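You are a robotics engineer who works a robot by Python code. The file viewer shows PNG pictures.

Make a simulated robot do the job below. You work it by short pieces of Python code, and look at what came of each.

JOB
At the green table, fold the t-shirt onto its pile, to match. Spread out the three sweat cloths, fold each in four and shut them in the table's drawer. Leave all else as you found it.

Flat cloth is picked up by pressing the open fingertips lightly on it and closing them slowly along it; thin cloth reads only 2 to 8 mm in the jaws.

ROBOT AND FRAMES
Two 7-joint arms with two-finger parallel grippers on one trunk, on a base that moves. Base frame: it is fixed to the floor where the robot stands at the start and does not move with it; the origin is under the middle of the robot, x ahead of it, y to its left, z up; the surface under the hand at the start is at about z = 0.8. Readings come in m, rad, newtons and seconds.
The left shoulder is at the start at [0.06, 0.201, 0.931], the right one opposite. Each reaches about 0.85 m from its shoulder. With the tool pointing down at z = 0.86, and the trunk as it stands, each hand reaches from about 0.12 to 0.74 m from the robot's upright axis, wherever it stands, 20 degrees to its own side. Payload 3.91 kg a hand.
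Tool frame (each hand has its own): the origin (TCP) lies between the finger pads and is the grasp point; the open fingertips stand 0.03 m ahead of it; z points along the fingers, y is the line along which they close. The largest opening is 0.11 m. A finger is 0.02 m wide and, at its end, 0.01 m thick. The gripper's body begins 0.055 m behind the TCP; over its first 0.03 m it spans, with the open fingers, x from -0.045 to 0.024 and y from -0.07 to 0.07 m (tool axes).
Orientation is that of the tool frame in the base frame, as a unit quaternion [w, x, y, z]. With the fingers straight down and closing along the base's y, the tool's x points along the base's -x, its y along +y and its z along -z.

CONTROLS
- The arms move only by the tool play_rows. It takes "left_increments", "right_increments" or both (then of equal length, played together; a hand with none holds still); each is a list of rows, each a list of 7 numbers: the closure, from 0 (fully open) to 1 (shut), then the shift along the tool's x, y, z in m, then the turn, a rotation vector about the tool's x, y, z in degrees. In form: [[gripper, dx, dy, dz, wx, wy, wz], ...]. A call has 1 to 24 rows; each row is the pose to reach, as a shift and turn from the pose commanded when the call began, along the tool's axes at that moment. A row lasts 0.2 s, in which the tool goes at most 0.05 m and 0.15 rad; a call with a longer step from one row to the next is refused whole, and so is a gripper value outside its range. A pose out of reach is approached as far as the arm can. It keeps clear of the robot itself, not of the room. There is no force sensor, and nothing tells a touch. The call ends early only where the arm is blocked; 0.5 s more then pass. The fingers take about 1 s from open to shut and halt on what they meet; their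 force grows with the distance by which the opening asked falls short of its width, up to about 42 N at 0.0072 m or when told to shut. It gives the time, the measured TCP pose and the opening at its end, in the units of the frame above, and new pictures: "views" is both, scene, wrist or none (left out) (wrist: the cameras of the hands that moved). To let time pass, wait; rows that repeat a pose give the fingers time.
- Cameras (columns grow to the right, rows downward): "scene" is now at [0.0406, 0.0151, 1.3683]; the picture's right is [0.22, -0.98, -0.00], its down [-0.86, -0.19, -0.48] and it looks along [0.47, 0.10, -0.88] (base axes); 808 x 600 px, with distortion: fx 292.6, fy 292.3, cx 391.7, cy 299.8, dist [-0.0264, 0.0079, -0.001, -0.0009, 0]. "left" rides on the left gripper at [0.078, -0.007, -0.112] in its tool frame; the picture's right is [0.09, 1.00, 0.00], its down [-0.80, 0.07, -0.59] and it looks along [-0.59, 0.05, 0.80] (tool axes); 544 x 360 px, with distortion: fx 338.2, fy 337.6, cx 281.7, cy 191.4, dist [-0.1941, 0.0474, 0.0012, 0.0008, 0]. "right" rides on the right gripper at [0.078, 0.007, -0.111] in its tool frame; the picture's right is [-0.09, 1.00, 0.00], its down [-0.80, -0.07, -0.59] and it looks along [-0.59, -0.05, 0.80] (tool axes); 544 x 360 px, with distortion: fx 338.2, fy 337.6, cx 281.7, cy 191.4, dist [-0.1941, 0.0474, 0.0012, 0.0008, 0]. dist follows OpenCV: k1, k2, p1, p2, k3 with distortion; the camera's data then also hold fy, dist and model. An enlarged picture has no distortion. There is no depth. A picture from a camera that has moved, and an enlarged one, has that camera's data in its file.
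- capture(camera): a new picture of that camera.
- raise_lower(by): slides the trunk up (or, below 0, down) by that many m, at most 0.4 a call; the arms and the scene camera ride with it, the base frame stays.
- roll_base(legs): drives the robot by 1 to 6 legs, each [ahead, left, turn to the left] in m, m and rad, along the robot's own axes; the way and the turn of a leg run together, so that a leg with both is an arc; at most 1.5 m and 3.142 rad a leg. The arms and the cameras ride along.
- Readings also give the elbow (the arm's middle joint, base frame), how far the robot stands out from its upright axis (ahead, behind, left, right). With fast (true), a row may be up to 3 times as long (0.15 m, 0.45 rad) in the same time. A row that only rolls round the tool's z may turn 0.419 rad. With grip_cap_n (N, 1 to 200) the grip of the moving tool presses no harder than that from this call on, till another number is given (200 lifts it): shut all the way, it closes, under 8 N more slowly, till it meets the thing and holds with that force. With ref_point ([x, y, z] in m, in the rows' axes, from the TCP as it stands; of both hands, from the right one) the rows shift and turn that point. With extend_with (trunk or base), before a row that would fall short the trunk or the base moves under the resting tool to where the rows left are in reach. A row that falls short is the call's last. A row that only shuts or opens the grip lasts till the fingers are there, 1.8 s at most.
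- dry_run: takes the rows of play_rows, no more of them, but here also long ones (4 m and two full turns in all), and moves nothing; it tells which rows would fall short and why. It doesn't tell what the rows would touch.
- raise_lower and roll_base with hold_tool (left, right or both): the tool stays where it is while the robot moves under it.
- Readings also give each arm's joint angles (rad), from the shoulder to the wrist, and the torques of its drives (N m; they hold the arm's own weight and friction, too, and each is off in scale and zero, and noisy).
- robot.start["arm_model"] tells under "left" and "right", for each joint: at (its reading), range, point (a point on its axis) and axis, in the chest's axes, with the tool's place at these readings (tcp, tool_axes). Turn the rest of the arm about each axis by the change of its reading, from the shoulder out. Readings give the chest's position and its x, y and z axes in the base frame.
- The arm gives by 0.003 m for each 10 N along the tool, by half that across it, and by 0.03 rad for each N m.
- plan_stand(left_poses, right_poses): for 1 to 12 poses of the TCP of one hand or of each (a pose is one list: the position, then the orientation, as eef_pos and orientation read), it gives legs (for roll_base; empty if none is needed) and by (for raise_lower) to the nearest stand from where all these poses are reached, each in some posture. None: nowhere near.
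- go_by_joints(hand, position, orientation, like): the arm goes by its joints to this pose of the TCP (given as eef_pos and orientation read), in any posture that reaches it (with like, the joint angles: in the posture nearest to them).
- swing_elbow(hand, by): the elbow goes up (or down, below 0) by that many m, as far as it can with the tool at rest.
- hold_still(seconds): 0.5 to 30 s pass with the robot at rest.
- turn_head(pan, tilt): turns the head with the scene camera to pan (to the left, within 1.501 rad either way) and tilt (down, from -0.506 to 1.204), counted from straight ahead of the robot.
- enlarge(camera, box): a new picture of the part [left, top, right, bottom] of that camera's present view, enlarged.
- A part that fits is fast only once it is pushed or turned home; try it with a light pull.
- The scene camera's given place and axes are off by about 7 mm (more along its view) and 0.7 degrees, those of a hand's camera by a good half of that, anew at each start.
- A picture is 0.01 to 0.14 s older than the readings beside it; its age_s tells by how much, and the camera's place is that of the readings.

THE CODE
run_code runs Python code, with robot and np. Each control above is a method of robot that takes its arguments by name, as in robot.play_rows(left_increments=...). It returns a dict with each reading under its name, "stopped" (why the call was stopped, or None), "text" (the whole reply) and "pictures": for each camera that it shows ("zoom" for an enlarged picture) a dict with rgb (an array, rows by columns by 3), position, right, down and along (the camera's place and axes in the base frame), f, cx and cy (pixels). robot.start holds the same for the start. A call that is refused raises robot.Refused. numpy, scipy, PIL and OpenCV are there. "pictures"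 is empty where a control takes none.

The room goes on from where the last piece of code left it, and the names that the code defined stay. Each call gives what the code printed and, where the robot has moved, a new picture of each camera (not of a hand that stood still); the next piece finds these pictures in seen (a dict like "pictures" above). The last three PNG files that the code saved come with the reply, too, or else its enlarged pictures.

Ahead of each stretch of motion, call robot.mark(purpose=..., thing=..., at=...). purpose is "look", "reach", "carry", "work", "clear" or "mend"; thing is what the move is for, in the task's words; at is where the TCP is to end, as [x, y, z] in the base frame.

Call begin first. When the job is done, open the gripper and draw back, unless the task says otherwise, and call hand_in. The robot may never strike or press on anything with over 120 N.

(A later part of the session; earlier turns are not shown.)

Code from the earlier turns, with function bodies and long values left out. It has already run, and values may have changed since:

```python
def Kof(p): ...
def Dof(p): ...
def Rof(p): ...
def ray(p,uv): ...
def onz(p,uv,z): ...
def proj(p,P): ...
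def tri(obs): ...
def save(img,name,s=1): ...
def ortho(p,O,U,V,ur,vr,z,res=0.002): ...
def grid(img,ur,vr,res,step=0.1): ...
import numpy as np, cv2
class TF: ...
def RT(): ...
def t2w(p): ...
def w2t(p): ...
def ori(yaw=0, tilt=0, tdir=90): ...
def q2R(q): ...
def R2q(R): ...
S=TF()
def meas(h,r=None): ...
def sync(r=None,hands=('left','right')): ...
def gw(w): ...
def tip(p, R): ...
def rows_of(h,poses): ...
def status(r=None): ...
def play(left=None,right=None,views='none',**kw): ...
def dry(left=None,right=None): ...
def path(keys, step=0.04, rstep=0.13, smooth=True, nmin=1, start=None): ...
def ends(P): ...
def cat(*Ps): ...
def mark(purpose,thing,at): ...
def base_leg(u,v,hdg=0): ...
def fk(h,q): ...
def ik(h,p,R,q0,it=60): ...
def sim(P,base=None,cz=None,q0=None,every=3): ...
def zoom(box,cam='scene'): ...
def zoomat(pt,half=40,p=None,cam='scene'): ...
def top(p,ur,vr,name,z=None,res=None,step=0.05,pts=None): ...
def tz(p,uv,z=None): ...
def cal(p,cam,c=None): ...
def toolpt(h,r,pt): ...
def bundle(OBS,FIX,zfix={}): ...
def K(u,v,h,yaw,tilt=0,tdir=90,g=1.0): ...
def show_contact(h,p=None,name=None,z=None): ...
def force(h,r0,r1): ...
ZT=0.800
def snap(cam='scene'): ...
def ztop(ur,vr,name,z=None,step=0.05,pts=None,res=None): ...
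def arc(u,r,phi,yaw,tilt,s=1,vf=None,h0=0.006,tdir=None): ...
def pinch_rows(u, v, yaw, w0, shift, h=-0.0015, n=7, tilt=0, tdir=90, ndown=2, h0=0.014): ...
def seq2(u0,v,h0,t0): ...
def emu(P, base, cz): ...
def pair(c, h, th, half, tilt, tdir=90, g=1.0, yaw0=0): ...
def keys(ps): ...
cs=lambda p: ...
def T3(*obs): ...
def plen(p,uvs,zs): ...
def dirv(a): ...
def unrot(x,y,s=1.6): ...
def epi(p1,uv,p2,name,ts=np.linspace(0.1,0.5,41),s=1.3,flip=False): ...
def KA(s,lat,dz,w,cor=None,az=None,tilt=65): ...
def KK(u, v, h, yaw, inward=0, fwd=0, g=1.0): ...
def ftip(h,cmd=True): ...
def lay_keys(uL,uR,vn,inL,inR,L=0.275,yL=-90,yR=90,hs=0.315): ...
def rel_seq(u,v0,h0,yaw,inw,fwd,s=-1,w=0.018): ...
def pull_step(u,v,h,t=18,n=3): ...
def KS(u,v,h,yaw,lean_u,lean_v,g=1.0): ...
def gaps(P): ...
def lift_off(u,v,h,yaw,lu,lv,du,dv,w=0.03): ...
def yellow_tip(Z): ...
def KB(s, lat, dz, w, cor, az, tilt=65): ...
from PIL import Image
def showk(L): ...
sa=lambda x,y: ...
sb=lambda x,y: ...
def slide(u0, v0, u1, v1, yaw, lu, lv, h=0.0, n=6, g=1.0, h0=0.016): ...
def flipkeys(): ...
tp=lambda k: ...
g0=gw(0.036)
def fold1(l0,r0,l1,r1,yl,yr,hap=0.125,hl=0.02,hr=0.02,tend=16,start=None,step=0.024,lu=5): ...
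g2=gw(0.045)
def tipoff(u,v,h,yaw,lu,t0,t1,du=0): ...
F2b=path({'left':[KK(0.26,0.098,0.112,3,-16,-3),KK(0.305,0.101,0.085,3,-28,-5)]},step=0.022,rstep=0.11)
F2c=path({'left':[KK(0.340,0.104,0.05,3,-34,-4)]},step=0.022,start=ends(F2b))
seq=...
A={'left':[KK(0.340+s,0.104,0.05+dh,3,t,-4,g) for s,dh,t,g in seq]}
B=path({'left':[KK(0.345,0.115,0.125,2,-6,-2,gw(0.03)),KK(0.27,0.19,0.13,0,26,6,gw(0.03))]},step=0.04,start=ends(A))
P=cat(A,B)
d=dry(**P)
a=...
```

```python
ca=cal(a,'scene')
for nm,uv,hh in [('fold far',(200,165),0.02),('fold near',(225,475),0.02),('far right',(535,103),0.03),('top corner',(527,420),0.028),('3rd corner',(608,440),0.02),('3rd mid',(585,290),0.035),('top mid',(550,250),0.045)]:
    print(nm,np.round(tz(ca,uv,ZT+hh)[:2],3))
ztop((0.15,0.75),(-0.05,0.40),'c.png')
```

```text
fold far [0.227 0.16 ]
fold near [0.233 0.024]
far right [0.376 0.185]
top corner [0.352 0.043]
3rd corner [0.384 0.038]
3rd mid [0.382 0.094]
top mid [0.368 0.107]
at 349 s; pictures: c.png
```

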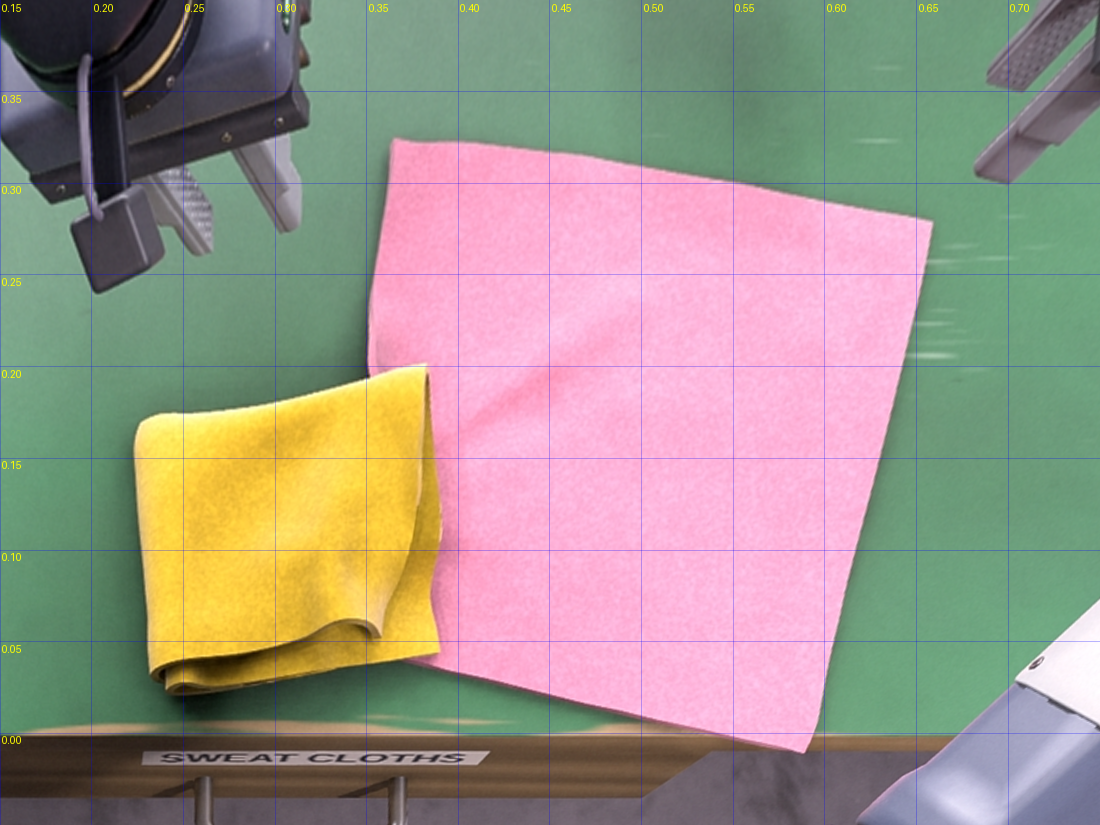

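```python
mark('reach','pink sweat cloth',[0.38,0.305,ZT+0.09])
r=robot.roll_base(legs=[base_leg(0.47,-0.335,0)],hold_tool='both'); S.last=r; sync(r); print(r['stopped']); status()
P=path({'left':[KK(0.33,0.26,0.10,-45,14,2,g0),KK(0.378,0.306,0.055,-96,5,-3,g0)],'right':[KK(0.638,0.264,0.075,80,-5,-2,g0),KK(0.641,0.266,0.055,80,-5,-3,g0)]},step=0.04)
d=dry(**P)
if 'every row is in reach' in d['text'] and not r['stopped']:
    r=play(**P); status()
    ztop((0.15,0.75),(-0.05,0.40),'c.png')
```

```text
None
left tcp [0.2547 0.1868 0.9569] err mm [0. 0. 0.] deg 0.0 open 0.0304 q [ 0.    0.65 -0.26  1.58  0.37  0.88 -0.48] tau [-5.09, -15.09, 1.42, -7.27, 0.46, 0.33]
right tcp [0.6388 0.2656 0.9195] err mm [0. 0. 0.] deg 0.0 open 0.0362 q [ 0.05  0.99  0.2   1.13 -0.47  1.13 -1.11] tau [-5.89, -17.52, 3.37, -4.4, 0.1, -0.08]
base uv [ 0.4712 -0.337 ] hdg -0.0 chest z 1.0896 t 355.3 stopped None
every row is in reach
left tcp [0.3761 0.307  0.8854] err mm [ 0.7 -0.5  0.6] deg 0.3 open 0.0353 q [-0.17  1.24 -0.08  0.8  -0.19  1.2  -1.44] tau [-7.36, -21.37, 1.15, -7.95, 0.14, 0.09]
right tcp [0.6438 0.2678 0.8847] err mm [ 0.2  0.2 -0.1] deg 0.3 open 0.0362 q [ 0.08  1.06  0.19  1.11 -0.48  1.1  -1.12] tau [-6.24, -17.88, 3.22, -4.31, 0.08, -0.05]
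base uv [ 0.4711 -0.3371] hdg -0.0 chest z 1.0897 t 359.0 stopped None
at 359 s; pictures: scene, right, left, c.png
```

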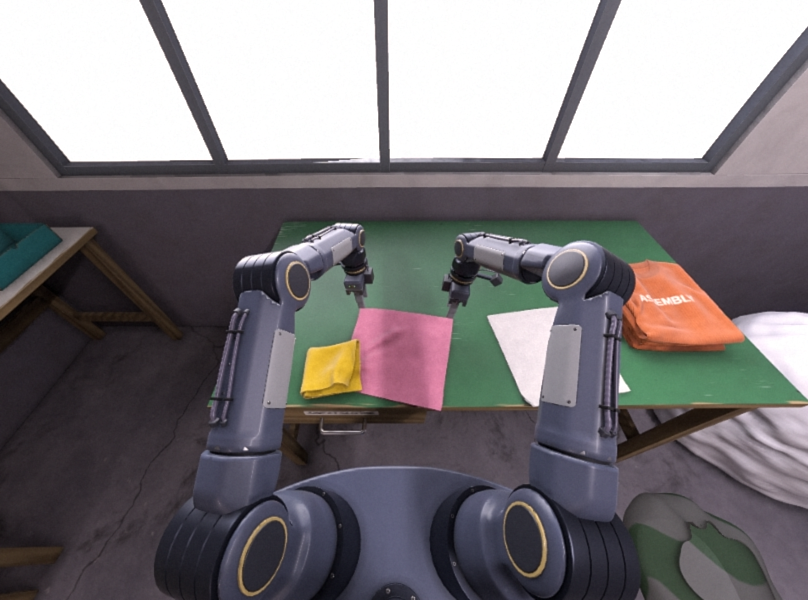

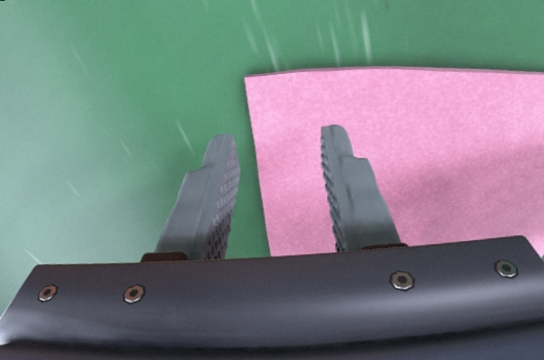

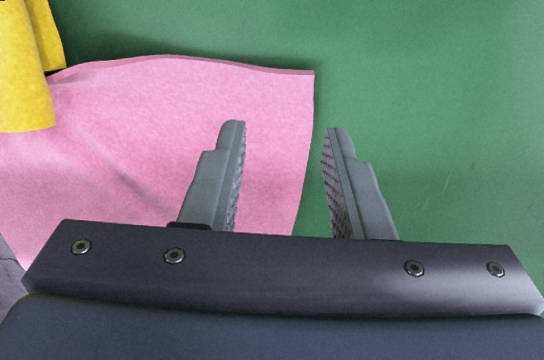

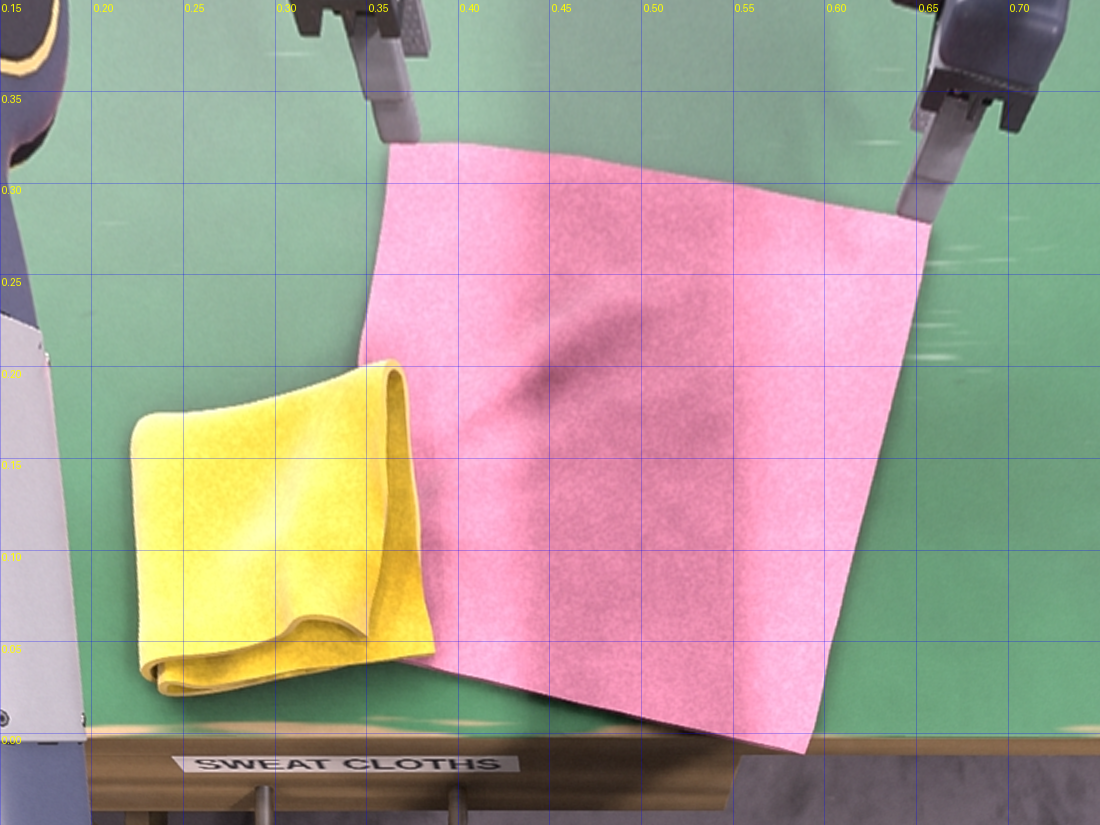

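```python
pl=cal(snap('left'),'left'); pr=cal(snap('right'),'right')
for uv in [(314,74),(312,140),(292,232),(200,60)]: print('L',uv,tz(pl,uv))
for uv in [(245,77),(255,160),(270,250),(340,69)]: print('R',uv,tz(pr,uv))
a_old=a
a=zoom([285,325,400,440],'scene'); Image.fromarray(a['rgb']).save('a.png')
```

```text
L (314, 74) [0.3652 0.3199 0.803 ]
L (312, 140) [0.4099 0.3204 0.803 ]
L (292, 232) [0.4988 0.3078 0.803 ]
L (200, 60) [0.3562 0.2552 0.803 ]
R (245, 77) [0.6594 0.276  0.803 ]
R (255, 160) [0.6047 0.2878 0.803 ]
R (270, 250) [0.5155 0.304  0.803 ]
R (340, 69) [0.649  0.2248 0.803 ]
at 359 s; pictures: a.png
```

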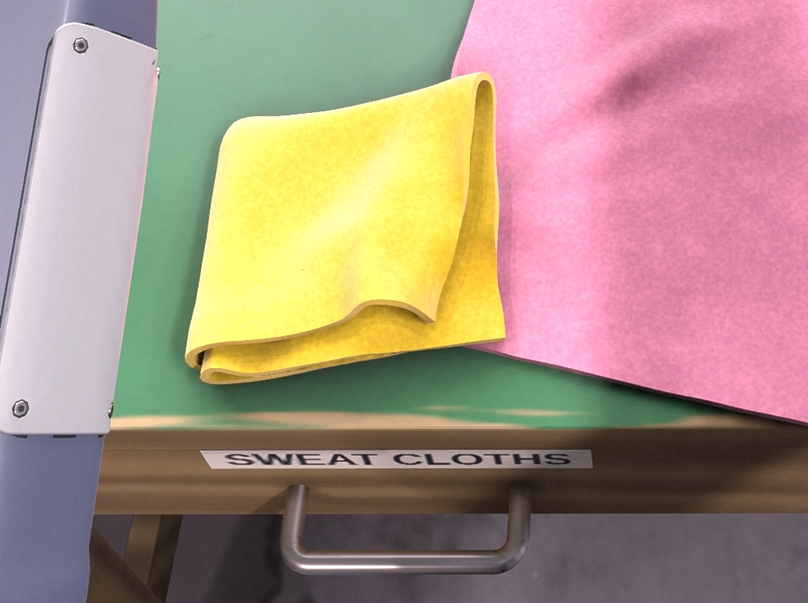

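```python
cb=cal(a,'scene')
for nm,u1,u2 in [('far right',(535,101),(486,72)),('top corner',(527,420),(433,321)),('3rd corner',(608,440),(506,339)),('hump',(485,397),(378,301)),('fold far',(205,160),(238,118))]:
    print(nm,T3((ca,u1),(cb,u2)))
handle_view=cb
A=path({'left':[K(0.379,0.305,0.016,-93,6,-36,g0)],'right':[K(0.641,0.2645,0.016,79,6,-158,g0)]},step=0.025)
B={'left':pinch_rows(0.379,0.305,-93,0.036,(-0.0007,-0.013),h=-0.0002,n=6,tilt=6,tdir=-36),
   'right':pinch_rows(0.641,0.2645,79,0.036,(-0.0025,-0.0128),h=-0.0002,n=6,tilt=6,tdir=-158)}
C=path({'left':[KK(0.377,0.284,0.025,-95,5,-3)],'right':[KK(0.639,0.244,0.025,80,-5,-2)]},step=0.016,start=ends(B))
P=cat(A,B,C); d=dry(**P)
if 'every row is in reach' in d['text']:
    mark('reach','pink sweat cloth',[0.639,0.252,ZT+0.03])
    r=play(**P); status()
    ztop((0.15,0.75),(-0.05,0.40),'c.png')
```

```text
far right (array([0.3718, 0.175 , 0.8473]), array([0.5, 0.4]))
top corner (array([0.3531, 0.0445, 0.8227]), array([0.7, 0.6]))
3rd corner (array([0.3881, 0.0426, 0.8058]), array([1.2, 1. ]))
hump (array([0.3311, 0.0402, 0.8553]), array([1.6, 1.2]))
fold far (array([0.23  , 0.1691, 0.8091]), array([1.3, 1. ]))
every row is in reach
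left tcp [0.3755 0.2856 0.8556] err mm [1.1 0.  0.8] deg 0.3 open 0.0058 q [-0.16  1.22 -0.08  0.95 -0.21  1.07 -1.41] tau [-7.05, -20.04, 1.39, -8.01, 0.15, 0.17]
right tcp [0.6424 0.245  0.8549] err mm [ 0.8 -0.   0. ] deg 0.2 open 0.0056 q [ 0.08  1.04  0.16  1.25 -0.5   0.96 -1.07] tau [-5.98, -18.08, 3.25, -3.56, 0.08, 0.0]
base uv [ 0.4711 -0.3371] hdg -0.0 chest z 1.0896 t 363.0 stopped None
at 363 s; pictures: scene, right, left, c.png
```

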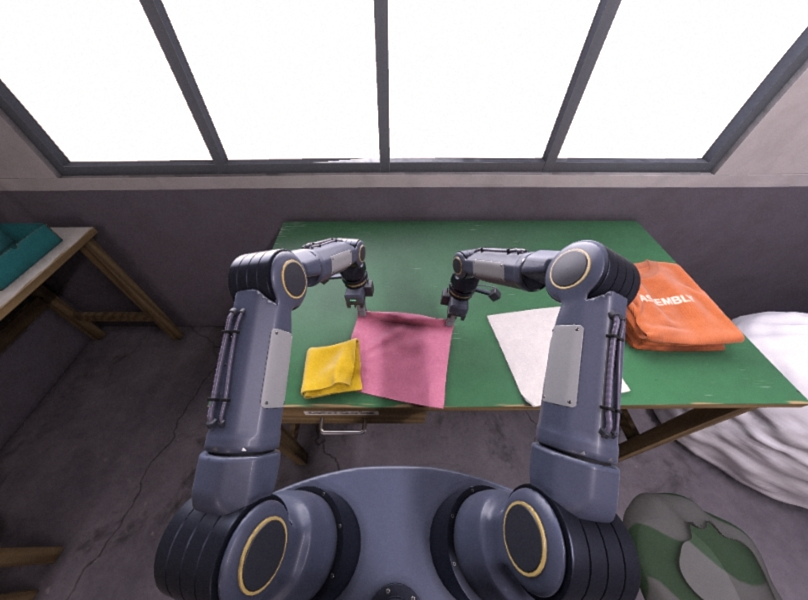

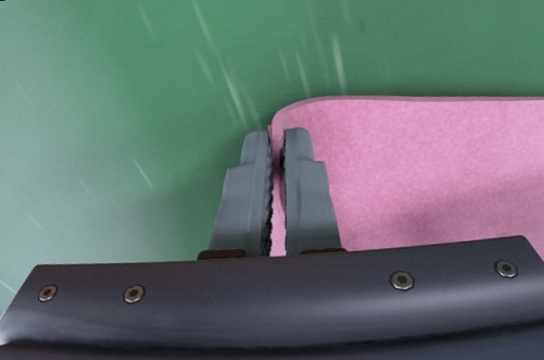

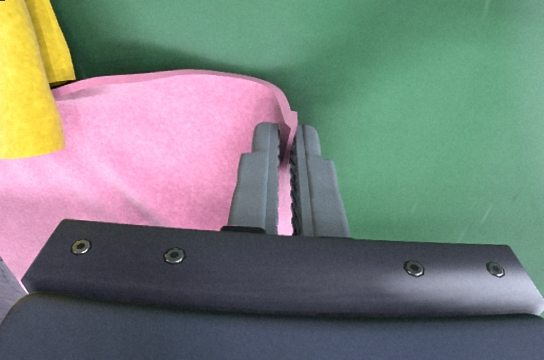

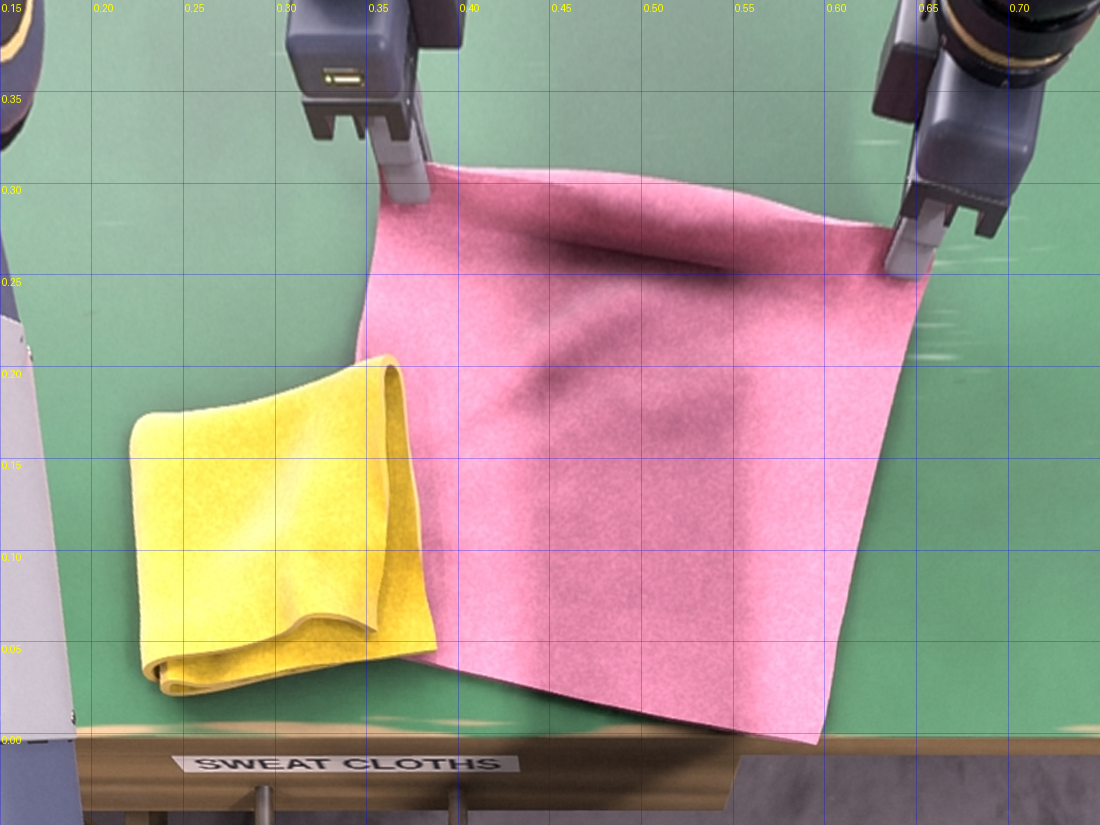

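```python
L=[KK(0.374,0.235,0.088,-97,5,0),KK(0.367,0.19,0.128,-99,5,5),KK(0.357,0.14,0.112,-101,5,12),KK(0.350,0.105,0.085,-103,5,18),KK(0.346,0.088,0.066,-104,5,21)]
R=[KK(0.631,0.188,0.088,79,-5,0),KK(0.622,0.138,0.125,78,-5,5),KK(0.611,0.082,0.093,77,-4,12),KK(0.602,0.040,0.045,76,-3,18),KK(0.597,0.018,0.02,76,-2,21)]
Fp=path({'left':L,'right':R},step=0.024)
print(np.round([np.linalg.norm(tp(a)-tp(b)) for a,b in zip(Fp['left'],Fp['right'])],3))
d=dry(**Fp); sim(Fp,every=20)
if 'every row is in reach' in d['text']:
    mark('work','pink sweat cloth: first fold',[0.47,0.05,ZT+0.07])
    r=play(**Fp); status()
    ztop((0.15,0.75),(-0.05,0.30),'c.png')
```

```text
[0.264 0.263 0.262 0.261 0.261 0.26  0.26  0.261 0.261 0.261 0.262 0.263 0.264 0.265]
every row is in reach
left 0 [0.374 0.273 0.873] [-0.17  1.16 -0.08  1.02 -0.21  1.05 -1.41] elbow [0.27 0.03 1.24] 
left 13 [0.343 0.077 0.894] [-0.63  0.7  -0.53  2.22 -0.56 -0.02 -1.07] elbow [ 0.3  -0.1   1.38] 
right 0 [0.64  0.231 0.873] [ 0.08  0.99  0.16  1.31 -0.5   0.95 -1.06] elbow [0.76 0.   1.26] 
right 13 [0.598 0.007 0.848] [-1.05  1.14 -0.92  2.43 -0.78 -0.51 -0.03] elbow [ 0.47 -0.13  1.31] 
left tcp [0.3439 0.0773 0.8948] err mm [0.5 0.  0.9] deg 0.4 open 0.0058 q [-0.64  0.69 -0.54  2.24 -0.54 -0.03 -1.1 ] tau [-3.78, -10.2, 0.0, -5.16, 0.14, -0.12]
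right tcp [0.5982 0.0071 0.8476] err mm [ 0.1 -0.2 -0.4] deg 0.2 open 0.0054 q [-1.04  1.12 -0.89  2.43 -0.74 -0.48 -0.09] tau [-2.59, -9.95, -2.25, 0.1, 0.13, -0.1]
base uv [ 0.4711 -0.3371] hdg -0.0 chest z 1.0895 t 366.9 stopped None
at 367 s; pictures: scene, right, left, c.png
```

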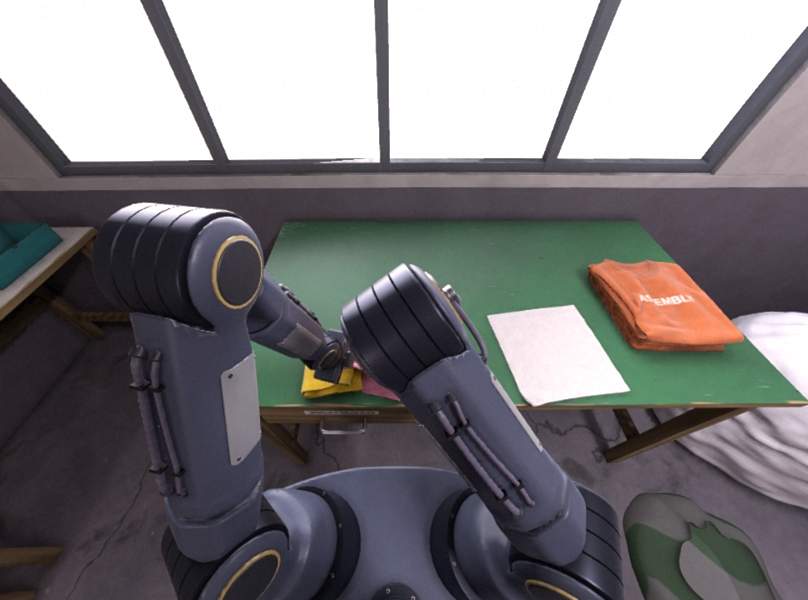

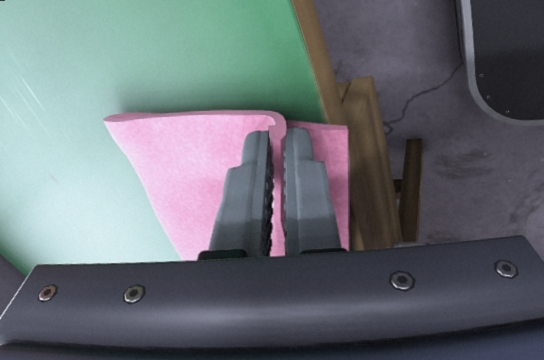

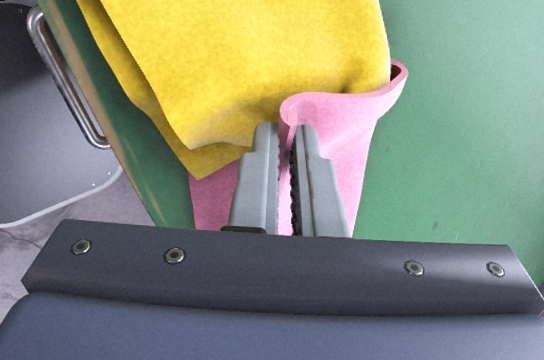

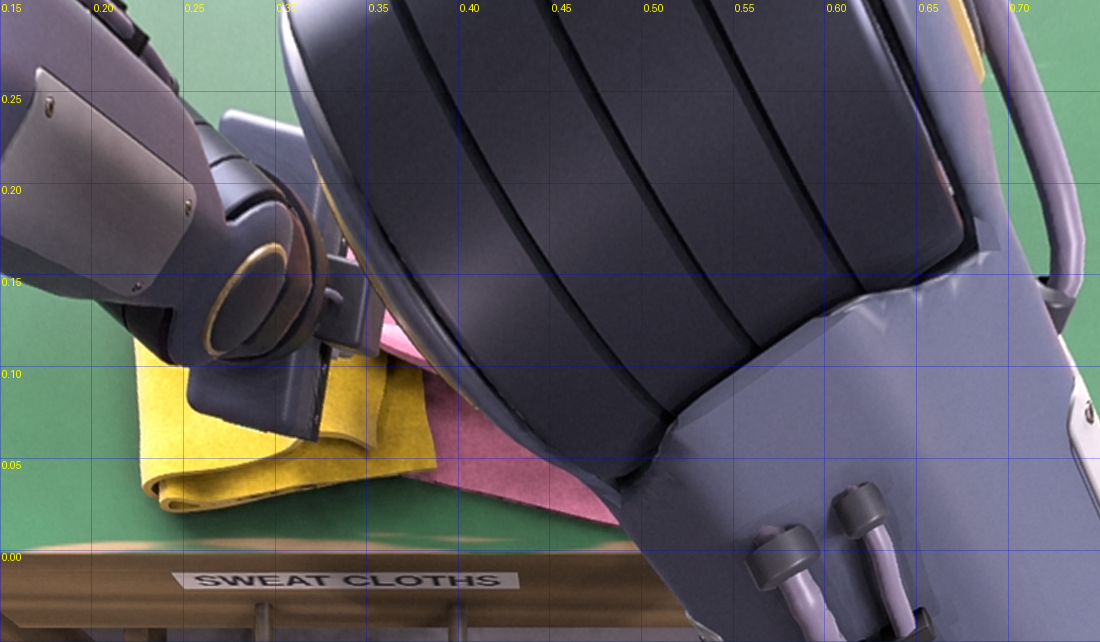

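```python
pl=cal(snap('left'),'left'); pr=cal(snap('right'),'right')
for uv,hh in [((348,126),0.004),((105,118),0.01),((284,120),0.012),((350,245),0.004)]: print('R',uv,tz(pr,uv,ZT+hh))
for uv,hh in [((188,175),0.004),((405,68),0.012),((285,100),0.055),((375,110),0.05),((352,235),0.012)]: print('L',uv,tz(pl,uv,ZT+hh))
b=zoom([160,20,430,240],'left'); Image.fromarray(b['rgb']).resize((1088,int(b['rgb'].shape[0]*2)),Image.BICUBIC).save('b.png')
```

```text
R (348, 126) [ 0.597  -0.0116  0.804 ]
R (105, 118) [0.6278 0.1275 0.81  ]
R (284, 120) [0.6083 0.0133 0.812 ]
R (350, 245) [0.5142 0.005  0.804 ]
L (188, 175) [0.3868 0.0375 0.804 ]
L (405, 68) [0.357  0.2012 0.812 ]
L (285, 100) [0.3314 0.096  0.855 ]
L (375, 110) [0.357  0.1497 0.85  ]
L (352, 235) [0.5075 0.1534 0.812 ]
at 367 s; pictures: b.png
```

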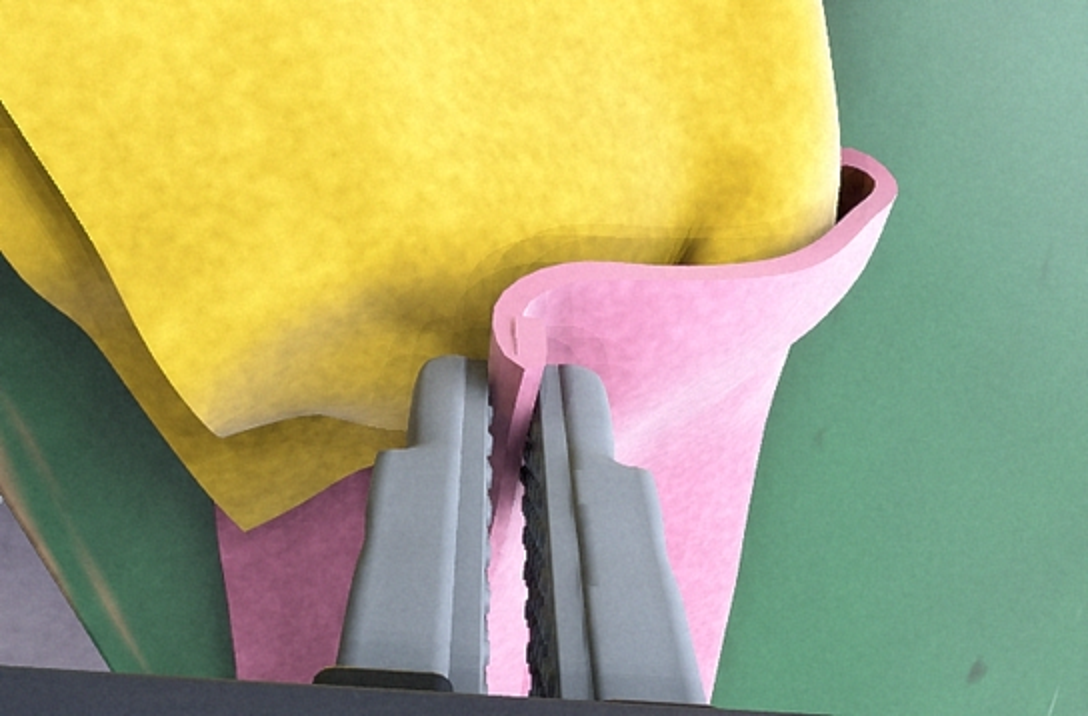

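```python
def tipoff2(u,v,h,yaw,lu,t0,t1,dr=(0,-1),adv=0):
    seq=[(-adv/2,0,(t0+t1)/2,1.0),(0.001,0,t1,1.0),(0.005,0,t1,gw(0.010)),(0.011,0.001,t1,gw(0.022)),(0.018,0.003,t1-3,gw(0.028)),(0.027,0.009,t1-6,gw(0.028)),(0.033,0.03,t1-10,gw(0.028))]
    return [KK(u+dr[0]*(s+adv),v+dr[1]*(s+adv),h+dh,yaw,lu,t,g) for s,dh,t,g in seq]
A={'left':tipoff2(0.346,0.088,0.066,-104,5,21,28,dr=(0.05,-1),adv=0.013),'right':tipoff2(0.597,0.018,0.02,76,-2,21,23,dr=(-0.1,-1))}
B=path({'left':[KK(0.40,0.05,0.125,-80,3,10,gw(0.034)),KK(0.59,0.04,0.075,-12,-3,4,g2)],
        'right':[KK(0.66,0.03,0.10,76,-6,8,gw(0.03)),KK(0.90,0.17,0.12,90,-4,2,g0)]},step=0.042,start=ends(A))
P=cat(A,B); d=dry(**P); print(gaps(P)); sim(P,every=4)
```

```text
every row is in reach
[0.263 0.261 0.26  0.259 0.258 0.257 0.256 0.257 0.259 0.261 0.264 0.268 0.273 0.28  0.287 0.295 0.304 0.314 0.326 0.339]
left 0 [0.344 0.069 0.893] [-0.75  0.75 -0.66  2.29 -0.51 -0.16 -1.08] elbow [ 0.33 -0.11  1.38] 
left 4 [0.345 0.044 0.896] [-0.84  0.75 -0.72  2.38 -0.48 -0.22 -1.07] elbow [ 0.35 -0.13  1.38] 
left 8 [0.374 0.042 0.947] [-0.75  0.52 -0.45  2.21 -0.38  0.36 -0.91] elbow [ 0.28 -0.16  1.41] 
left 12 [0.441 0.045 0.953] [-0.95  0.67 -0.49  2.03 -0.14  0.54 -0.45] elbow [ 0.34 -0.16  1.4 ] 
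left 16 [0.522 0.043 0.938] [-1.13  0.9  -0.55  1.82  0.1   0.67  0.04] elbow [ 0.42 -0.17  1.37] 
left 19 [0.592 0.038 0.905] [-1.2   1.12 -0.57  1.61  0.28  0.78  0.41] elbow [ 0.49 -0.17  1.33] 
right 0 [0.598 0.007 0.848] [-1.05  1.14 -0.9   2.44 -0.71 -0.51 -0.1 ] elbow [ 0.47 -0.13  1.31] 
right 4 [ 0.596 -0.01   0.851] [-1.06  1.1  -0.88  2.47 -0.73 -0.48 -0.09] elbow [ 0.48 -0.13  1.32] 
right 8 [0.631 0.004 0.914] [-0.18  0.43 -0.06  2.36 -0.92  0.34 -0.36] elbow [ 0.75 -0.14  1.39] 
right 12 [0.717 0.061 0.939] [ 0.3   0.39  0.19  2.09 -0.56  0.6  -1.09] elbow [ 0.82 -0.16  1.37] 
right 16 [0.817 0.121 0.948] [ 0.51  0.5   0.24  1.72 -0.47  0.84 -1.51] elbow [ 0.85 -0.14  1.34] 
right 19 [0.902 0.169 0.95 ] [ 0.59  0.65  0.25  1.35 -0.46  1.05 -1.77] elbow [ 0.87 -0.11  1.3 ]
at 367 s; pictures: scene
```

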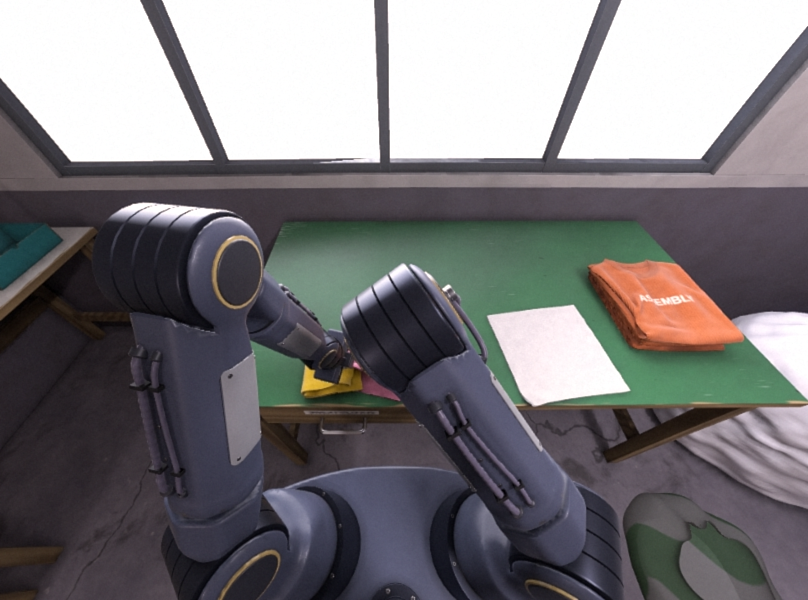

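```python
mark('clear','pink sweat cloth',[0.592,0.038,ZT+0.105])
r=play(**P); status()
ztop((0.15,0.75),(-0.05,0.30),'c.png')
```

```text
left tcp [0.5924 0.0375 0.9049] err mm [ 0.9 -0.4  0. ] deg 0.1 open 0.0448 q [-1.27  1.16 -0.67  1.63  0.42  0.8   0.31] tau [-2.98, -16.72, -2.52, -6.38, 0.06, 0.07]
right tcp [0.9031 0.1682 0.9497] err mm [ 1.  -0.8 -0.2] deg 0.3 open 0.0365 q [ 0.55  0.63  0.17  1.37 -0.4   1.03 -1.81] tau [-4.8, -16.58, 3.06, -4.03, 0.08, -0.05]
base uv [ 0.4711 -0.3371] hdg -0.0 chest z 1.0898 t 372.8 stopped None
at 373 s; pictures: scene, right, left, c.png
```

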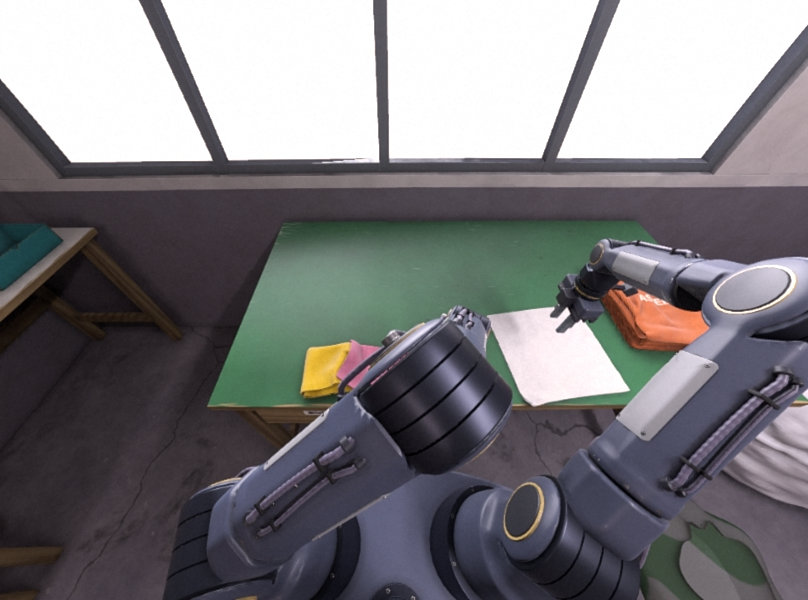

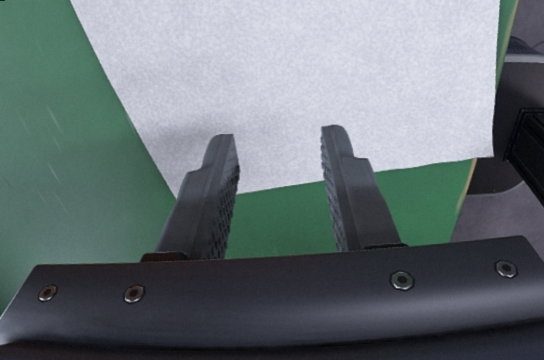

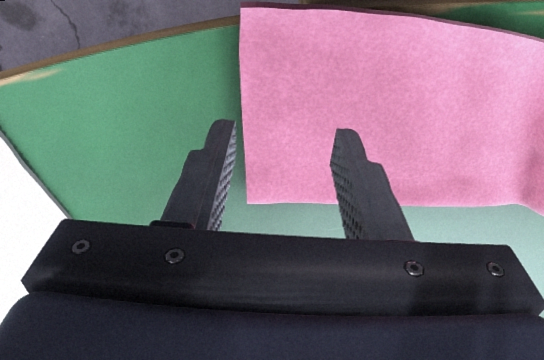

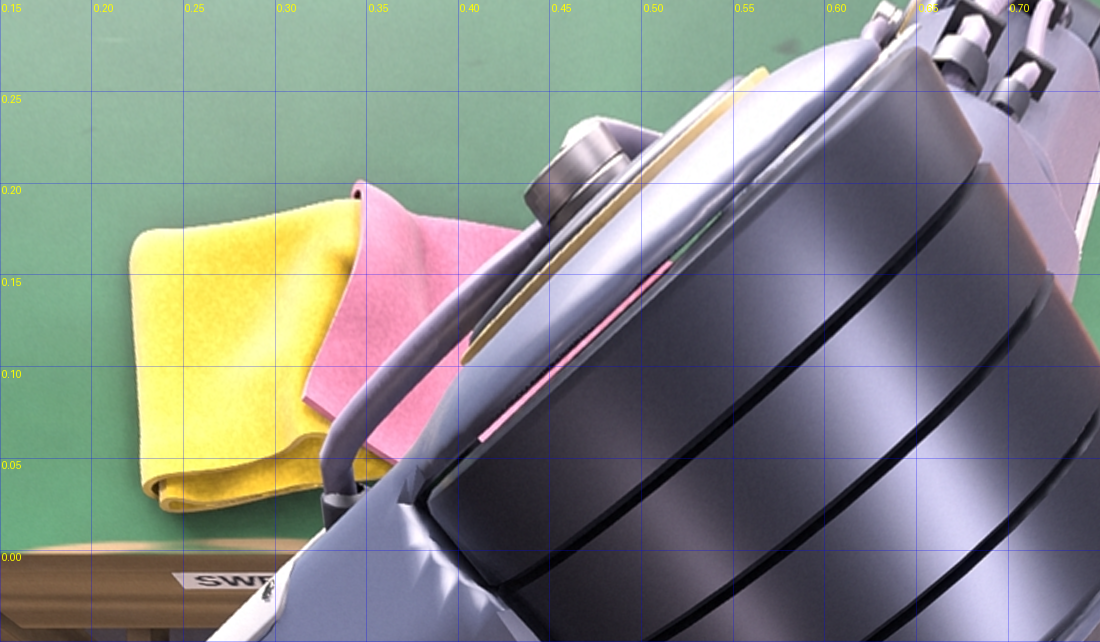

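```python
pl=cal(snap('left'),'left')
for uv,hh in [((241,8),0.008),((239,60),0.008),((243,110),0.008),((246,203),0.012),((515,205),0.012),((400,13),0.008)]: print('L',uv,tz(pl,uv,ZT+hh))
b=zoom([190,0,330,220],'left'); Image.fromarray(b['rgb']).save('b.png')
for nm,u1,u2 in [('label TL',(216,581),(200,450)),('label TR',(706,578),(592,449))]:
    print(nm,T3((ca,u1),(cb,u2)))
```

```text
L (241, 8) [ 0.6048 -0.0116  0.808 ]
L (239, 60) [0.6113 0.0183 0.808 ]
L (243, 110) [0.6148 0.0516 0.808 ]
L (246, 203) [0.6269 0.1284 0.812 ]
L (515, 205) [0.3852 0.1732 0.812 ]
L (400, 13) [0.5141 0.0007 0.808 ]
label TL (array([0.2304, 0.0032, 0.7603]), array([0.1, 0.1]))
label TR (array([0.4308, 0.0043, 0.7582]), array([0.4, 0.3]))
at 373 s; pictures: b.png
```

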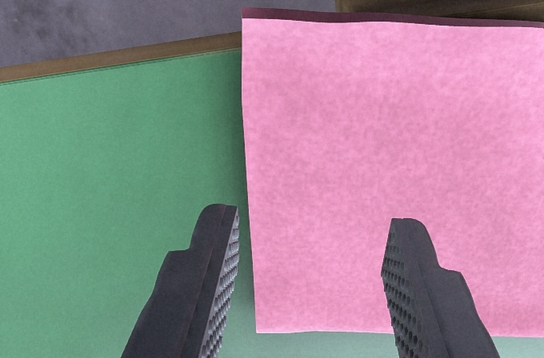

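```python
u0,v0=0.594,0.044
A=path({'left':[K(u0,v0,0.022,-9,7,171,g2)]},step=0.025)
B={'left':pinch_rows(u0,v0,-9,0.045,(-0.0163,0.0026),h=0.003,n=7,tilt=7,tdir=171,h0=0.022)}
C=path({'left':[KK(0.565,0.049,0.03,-9,-5,1)]},step=0.016,start=ends(B))
P=cat(A,B,C); d=dry(**P)
if 'every row is in reach' in d['text']:
    mark('reach','pink sweat cloth',[0.58,0.046,ZT+0.033])
    r=play(**P); status()
    b=zoom([170,0,350,200],'left'); Image.fromarray(b['rgb']).resize((1088,int(b['rgb'].shape[0]*2)),Image.BICUBIC).save('b.png')
```

```text
every row is in reach
left tcp [0.5687 0.0483 0.8599] err mm [ 1.1 -0.2  0. ] deg 0.4 open 0.0053 q [-1.18  1.24 -0.65  1.62  0.45  0.76  0.29] tau [-3.83, -17.45, -2.94, -5.75, -0.07, 0.26]
right tcp [0.9031 0.1684 0.9495] err mm [ 1.  -0.6 -0.4] deg 0.4 open 0.0365 q [ 0.55  0.63  0.17  1.37 -0.4   1.03 -1.81] tau [-4.71, -15.68, 2.92, -4.66, 0.06, -0.11]
base uv [ 0.4711 -0.3371] hdg -0.0 chest z 1.0897 t 377.2 stopped None
at 377 s; pictures: scene, left, b.png
```

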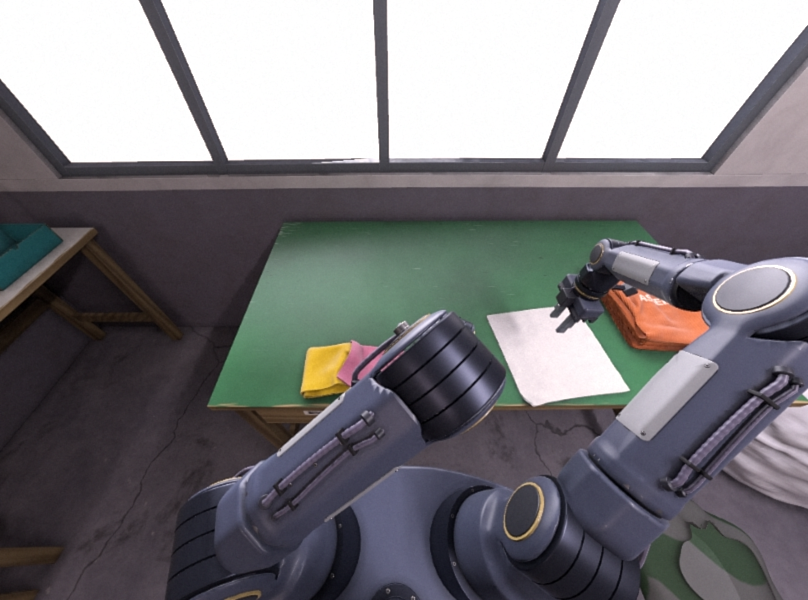

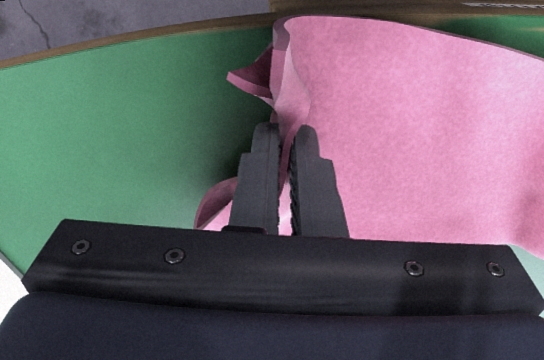

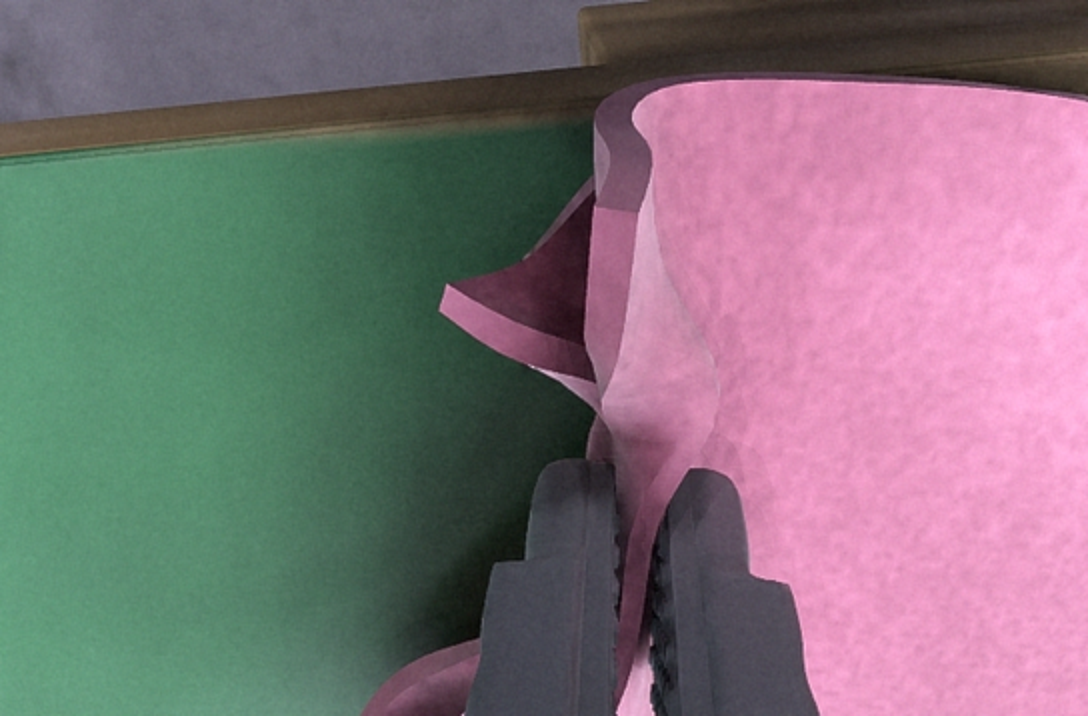

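```python
F2a=path({'left':[KK(0.52,0.058,0.088,-9,-1,1),KK(0.478,0.067,0.122,-10,7,1)]},step=0.024)
mark('work','pink sweat cloth: second fold',[0.36,0.093,ZT+0.095])
r=play(**F2a); status()
```

```text
left tcp [0.4756 0.0657 0.9521] err mm [ 1.2 -0.8  0.3] deg 0.3 open 0.0052 q [-1.04  0.82 -0.7   1.86  0.43  0.74 -0.03] tau [-4.02, -12.33, -1.6, -7.24, 0.14, 0.19]
right tcp [0.903  0.1683 0.9496] err mm [ 0.9 -0.6 -0.3] deg 0.4 open 0.0365 q [ 0.55  0.63  0.17  1.37 -0.4   1.03 -1.81] tau [-4.58, -15.84, 2.71, -5.04, 0.06, -0.05]
base uv [ 0.4711 -0.3371] hdg -0.0 chest z 1.0896 t 378.9 stopped None
at 379 s; pictures: scene, left
```

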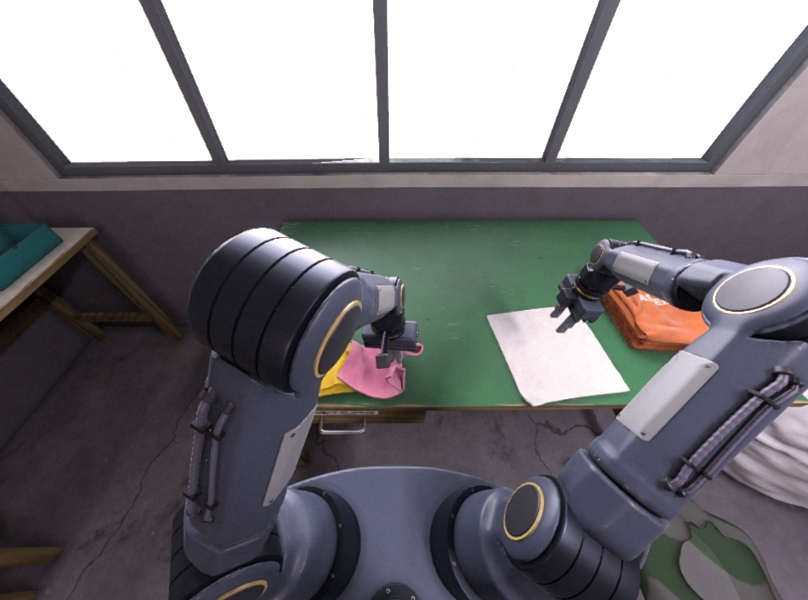

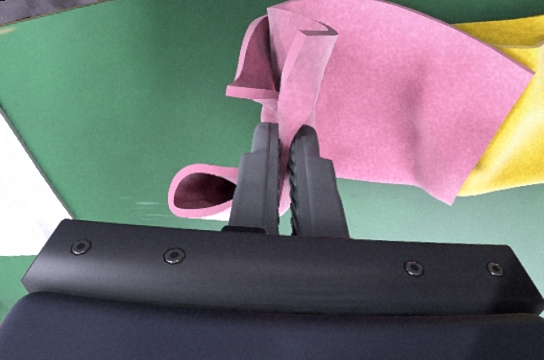

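```python
a=zoom([330,320,440,410],'scene'); Image.fromarray(a['rgb']).save('a.png')
```

```text
at 379 s; pictures: a.png
```

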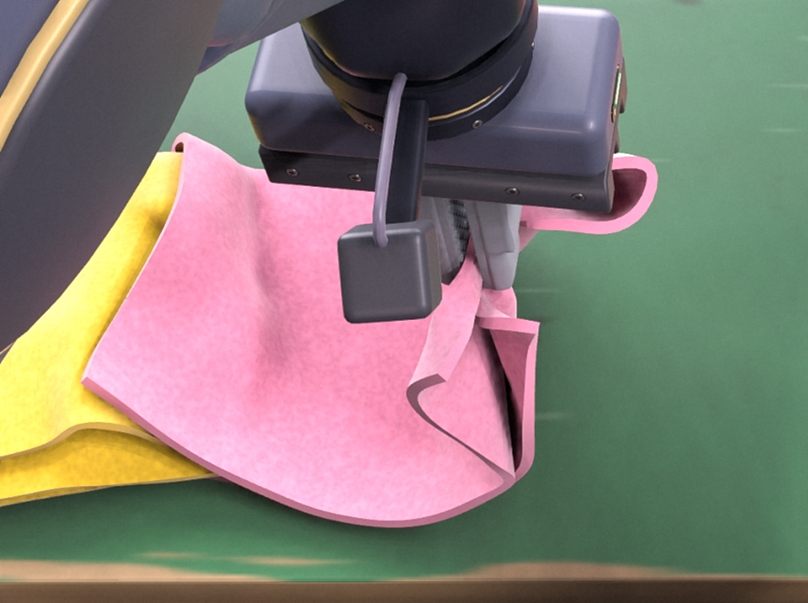

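```python
F2b=path({'left':[KK(0.44,0.076,0.122,2,18,3),KK(0.40,0.086,0.10,6,28,4),KK(0.368,0.094,0.072,0,34,4)]},step=0.02,rstep=0.11)
d=dry(**F2b)
if 'every row is in reach' in d['text']:
    r=play(**F2b); status()
    a=zoom([300,320,420,410],'scene'); Image.fromarray(a['rgb']).save('a.png')
```

```text
every row is in reach
left tcp [0.3517 0.0922 0.8971] err mm [ 0.5 -0.   0.3] deg 0.3 open 0.0049 q [-0.14  0.7  -0.32  1.98  0.83  0.64 -0.85] tau [-5.14, -14.05, 0.88, -4.94, 0.31, 0.62]
right tcp [0.9023 0.1685 0.9497] err mm [ 0.2 -0.5 -0.2] deg 0.3 open 0.0365 q [ 0.55  0.63  0.17  1.37 -0.39  1.03 -1.81] tau [-4.73, -16.62, 3.18, -3.74, 0.03, -0.15]
base uv [ 0.4711 -0.3371] hdg -0.0 chest z 1.0896 t 381.2 stopped None
at 381 s; pictures: scene, left, a.png
```

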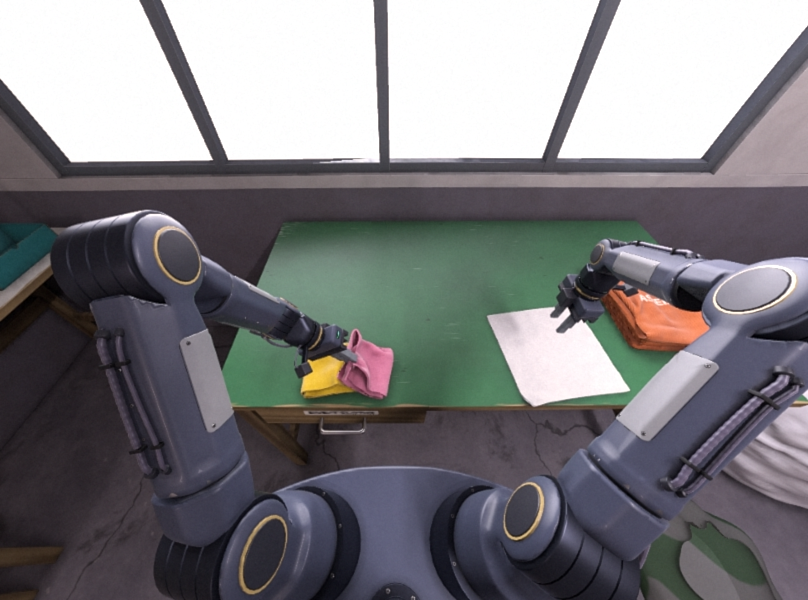

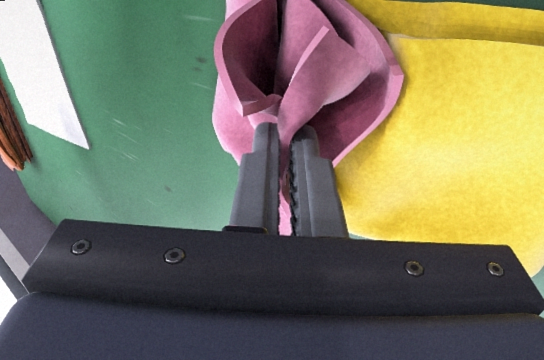

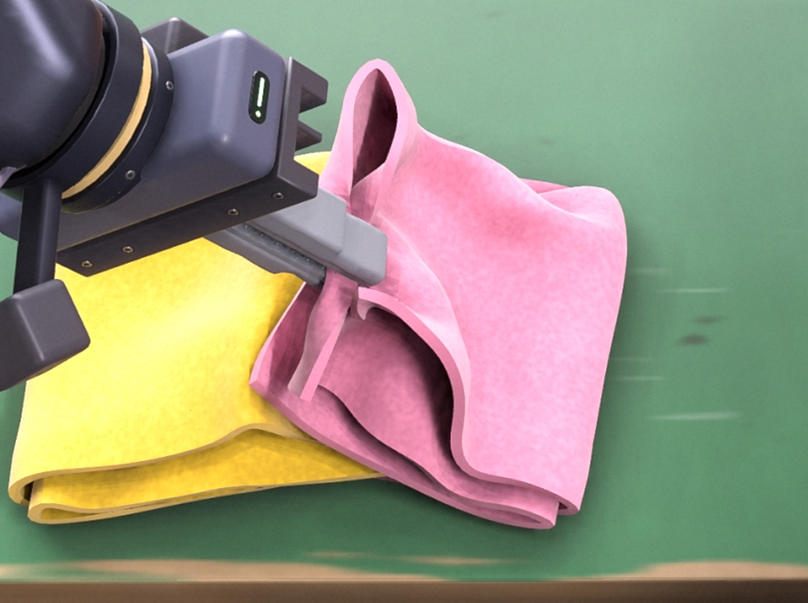

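```python
seq=[(0.004,0,34,gw(0.014)),(0.010,0.002,34,gw(0.026)),(0.018,0.006,34,gw(0.03)),(0.028,0.016,33,gw(0.03)),(0.045,0.04,31,gw(0.03)),(0.06,0.06,29,gw(0.03))]
A={'left':[KK(0.368-s,0.094+s*0.1,0.072+dh,0,t,4,g) for s,dh,t,g in seq]}
d=dry(**A)
if 'every row is in reach' in d['text']:
    mark('clear','pink sweat cloth',[0.295,0.10,ZT+0.16])
    r=play(**A); status()
    a=zoom([300,320,420,410],'scene'); Image.fromarray(a['rgb']).save('a.png')
```

```text
every row is in reach
left tcp [0.2941 0.0979 0.959 ] err mm [ 0.6 -0.3  0.8] deg 0.3 open 0.0304 q [-0.27  0.53 -0.53  1.92  0.6   0.82 -0.66] tau [-3.84, -11.08, 0.92, -6.67, 0.54, 0.5]
right tcp [0.9027 0.1683 0.9497] err mm [ 0.6 -0.7 -0.2] deg 0.3 open 0.0365 q [ 0.55  0.63  0.17  1.37 -0.4   1.03 -1.81] tau [-4.52, -15.83, 2.5, -5.21, 0.11, -0.1]
base uv [ 0.4711 -0.3371] hdg -0.0 chest z 1.0896 t 383.0 stopped None
at 383 s; pictures: scene, left, a.png
```

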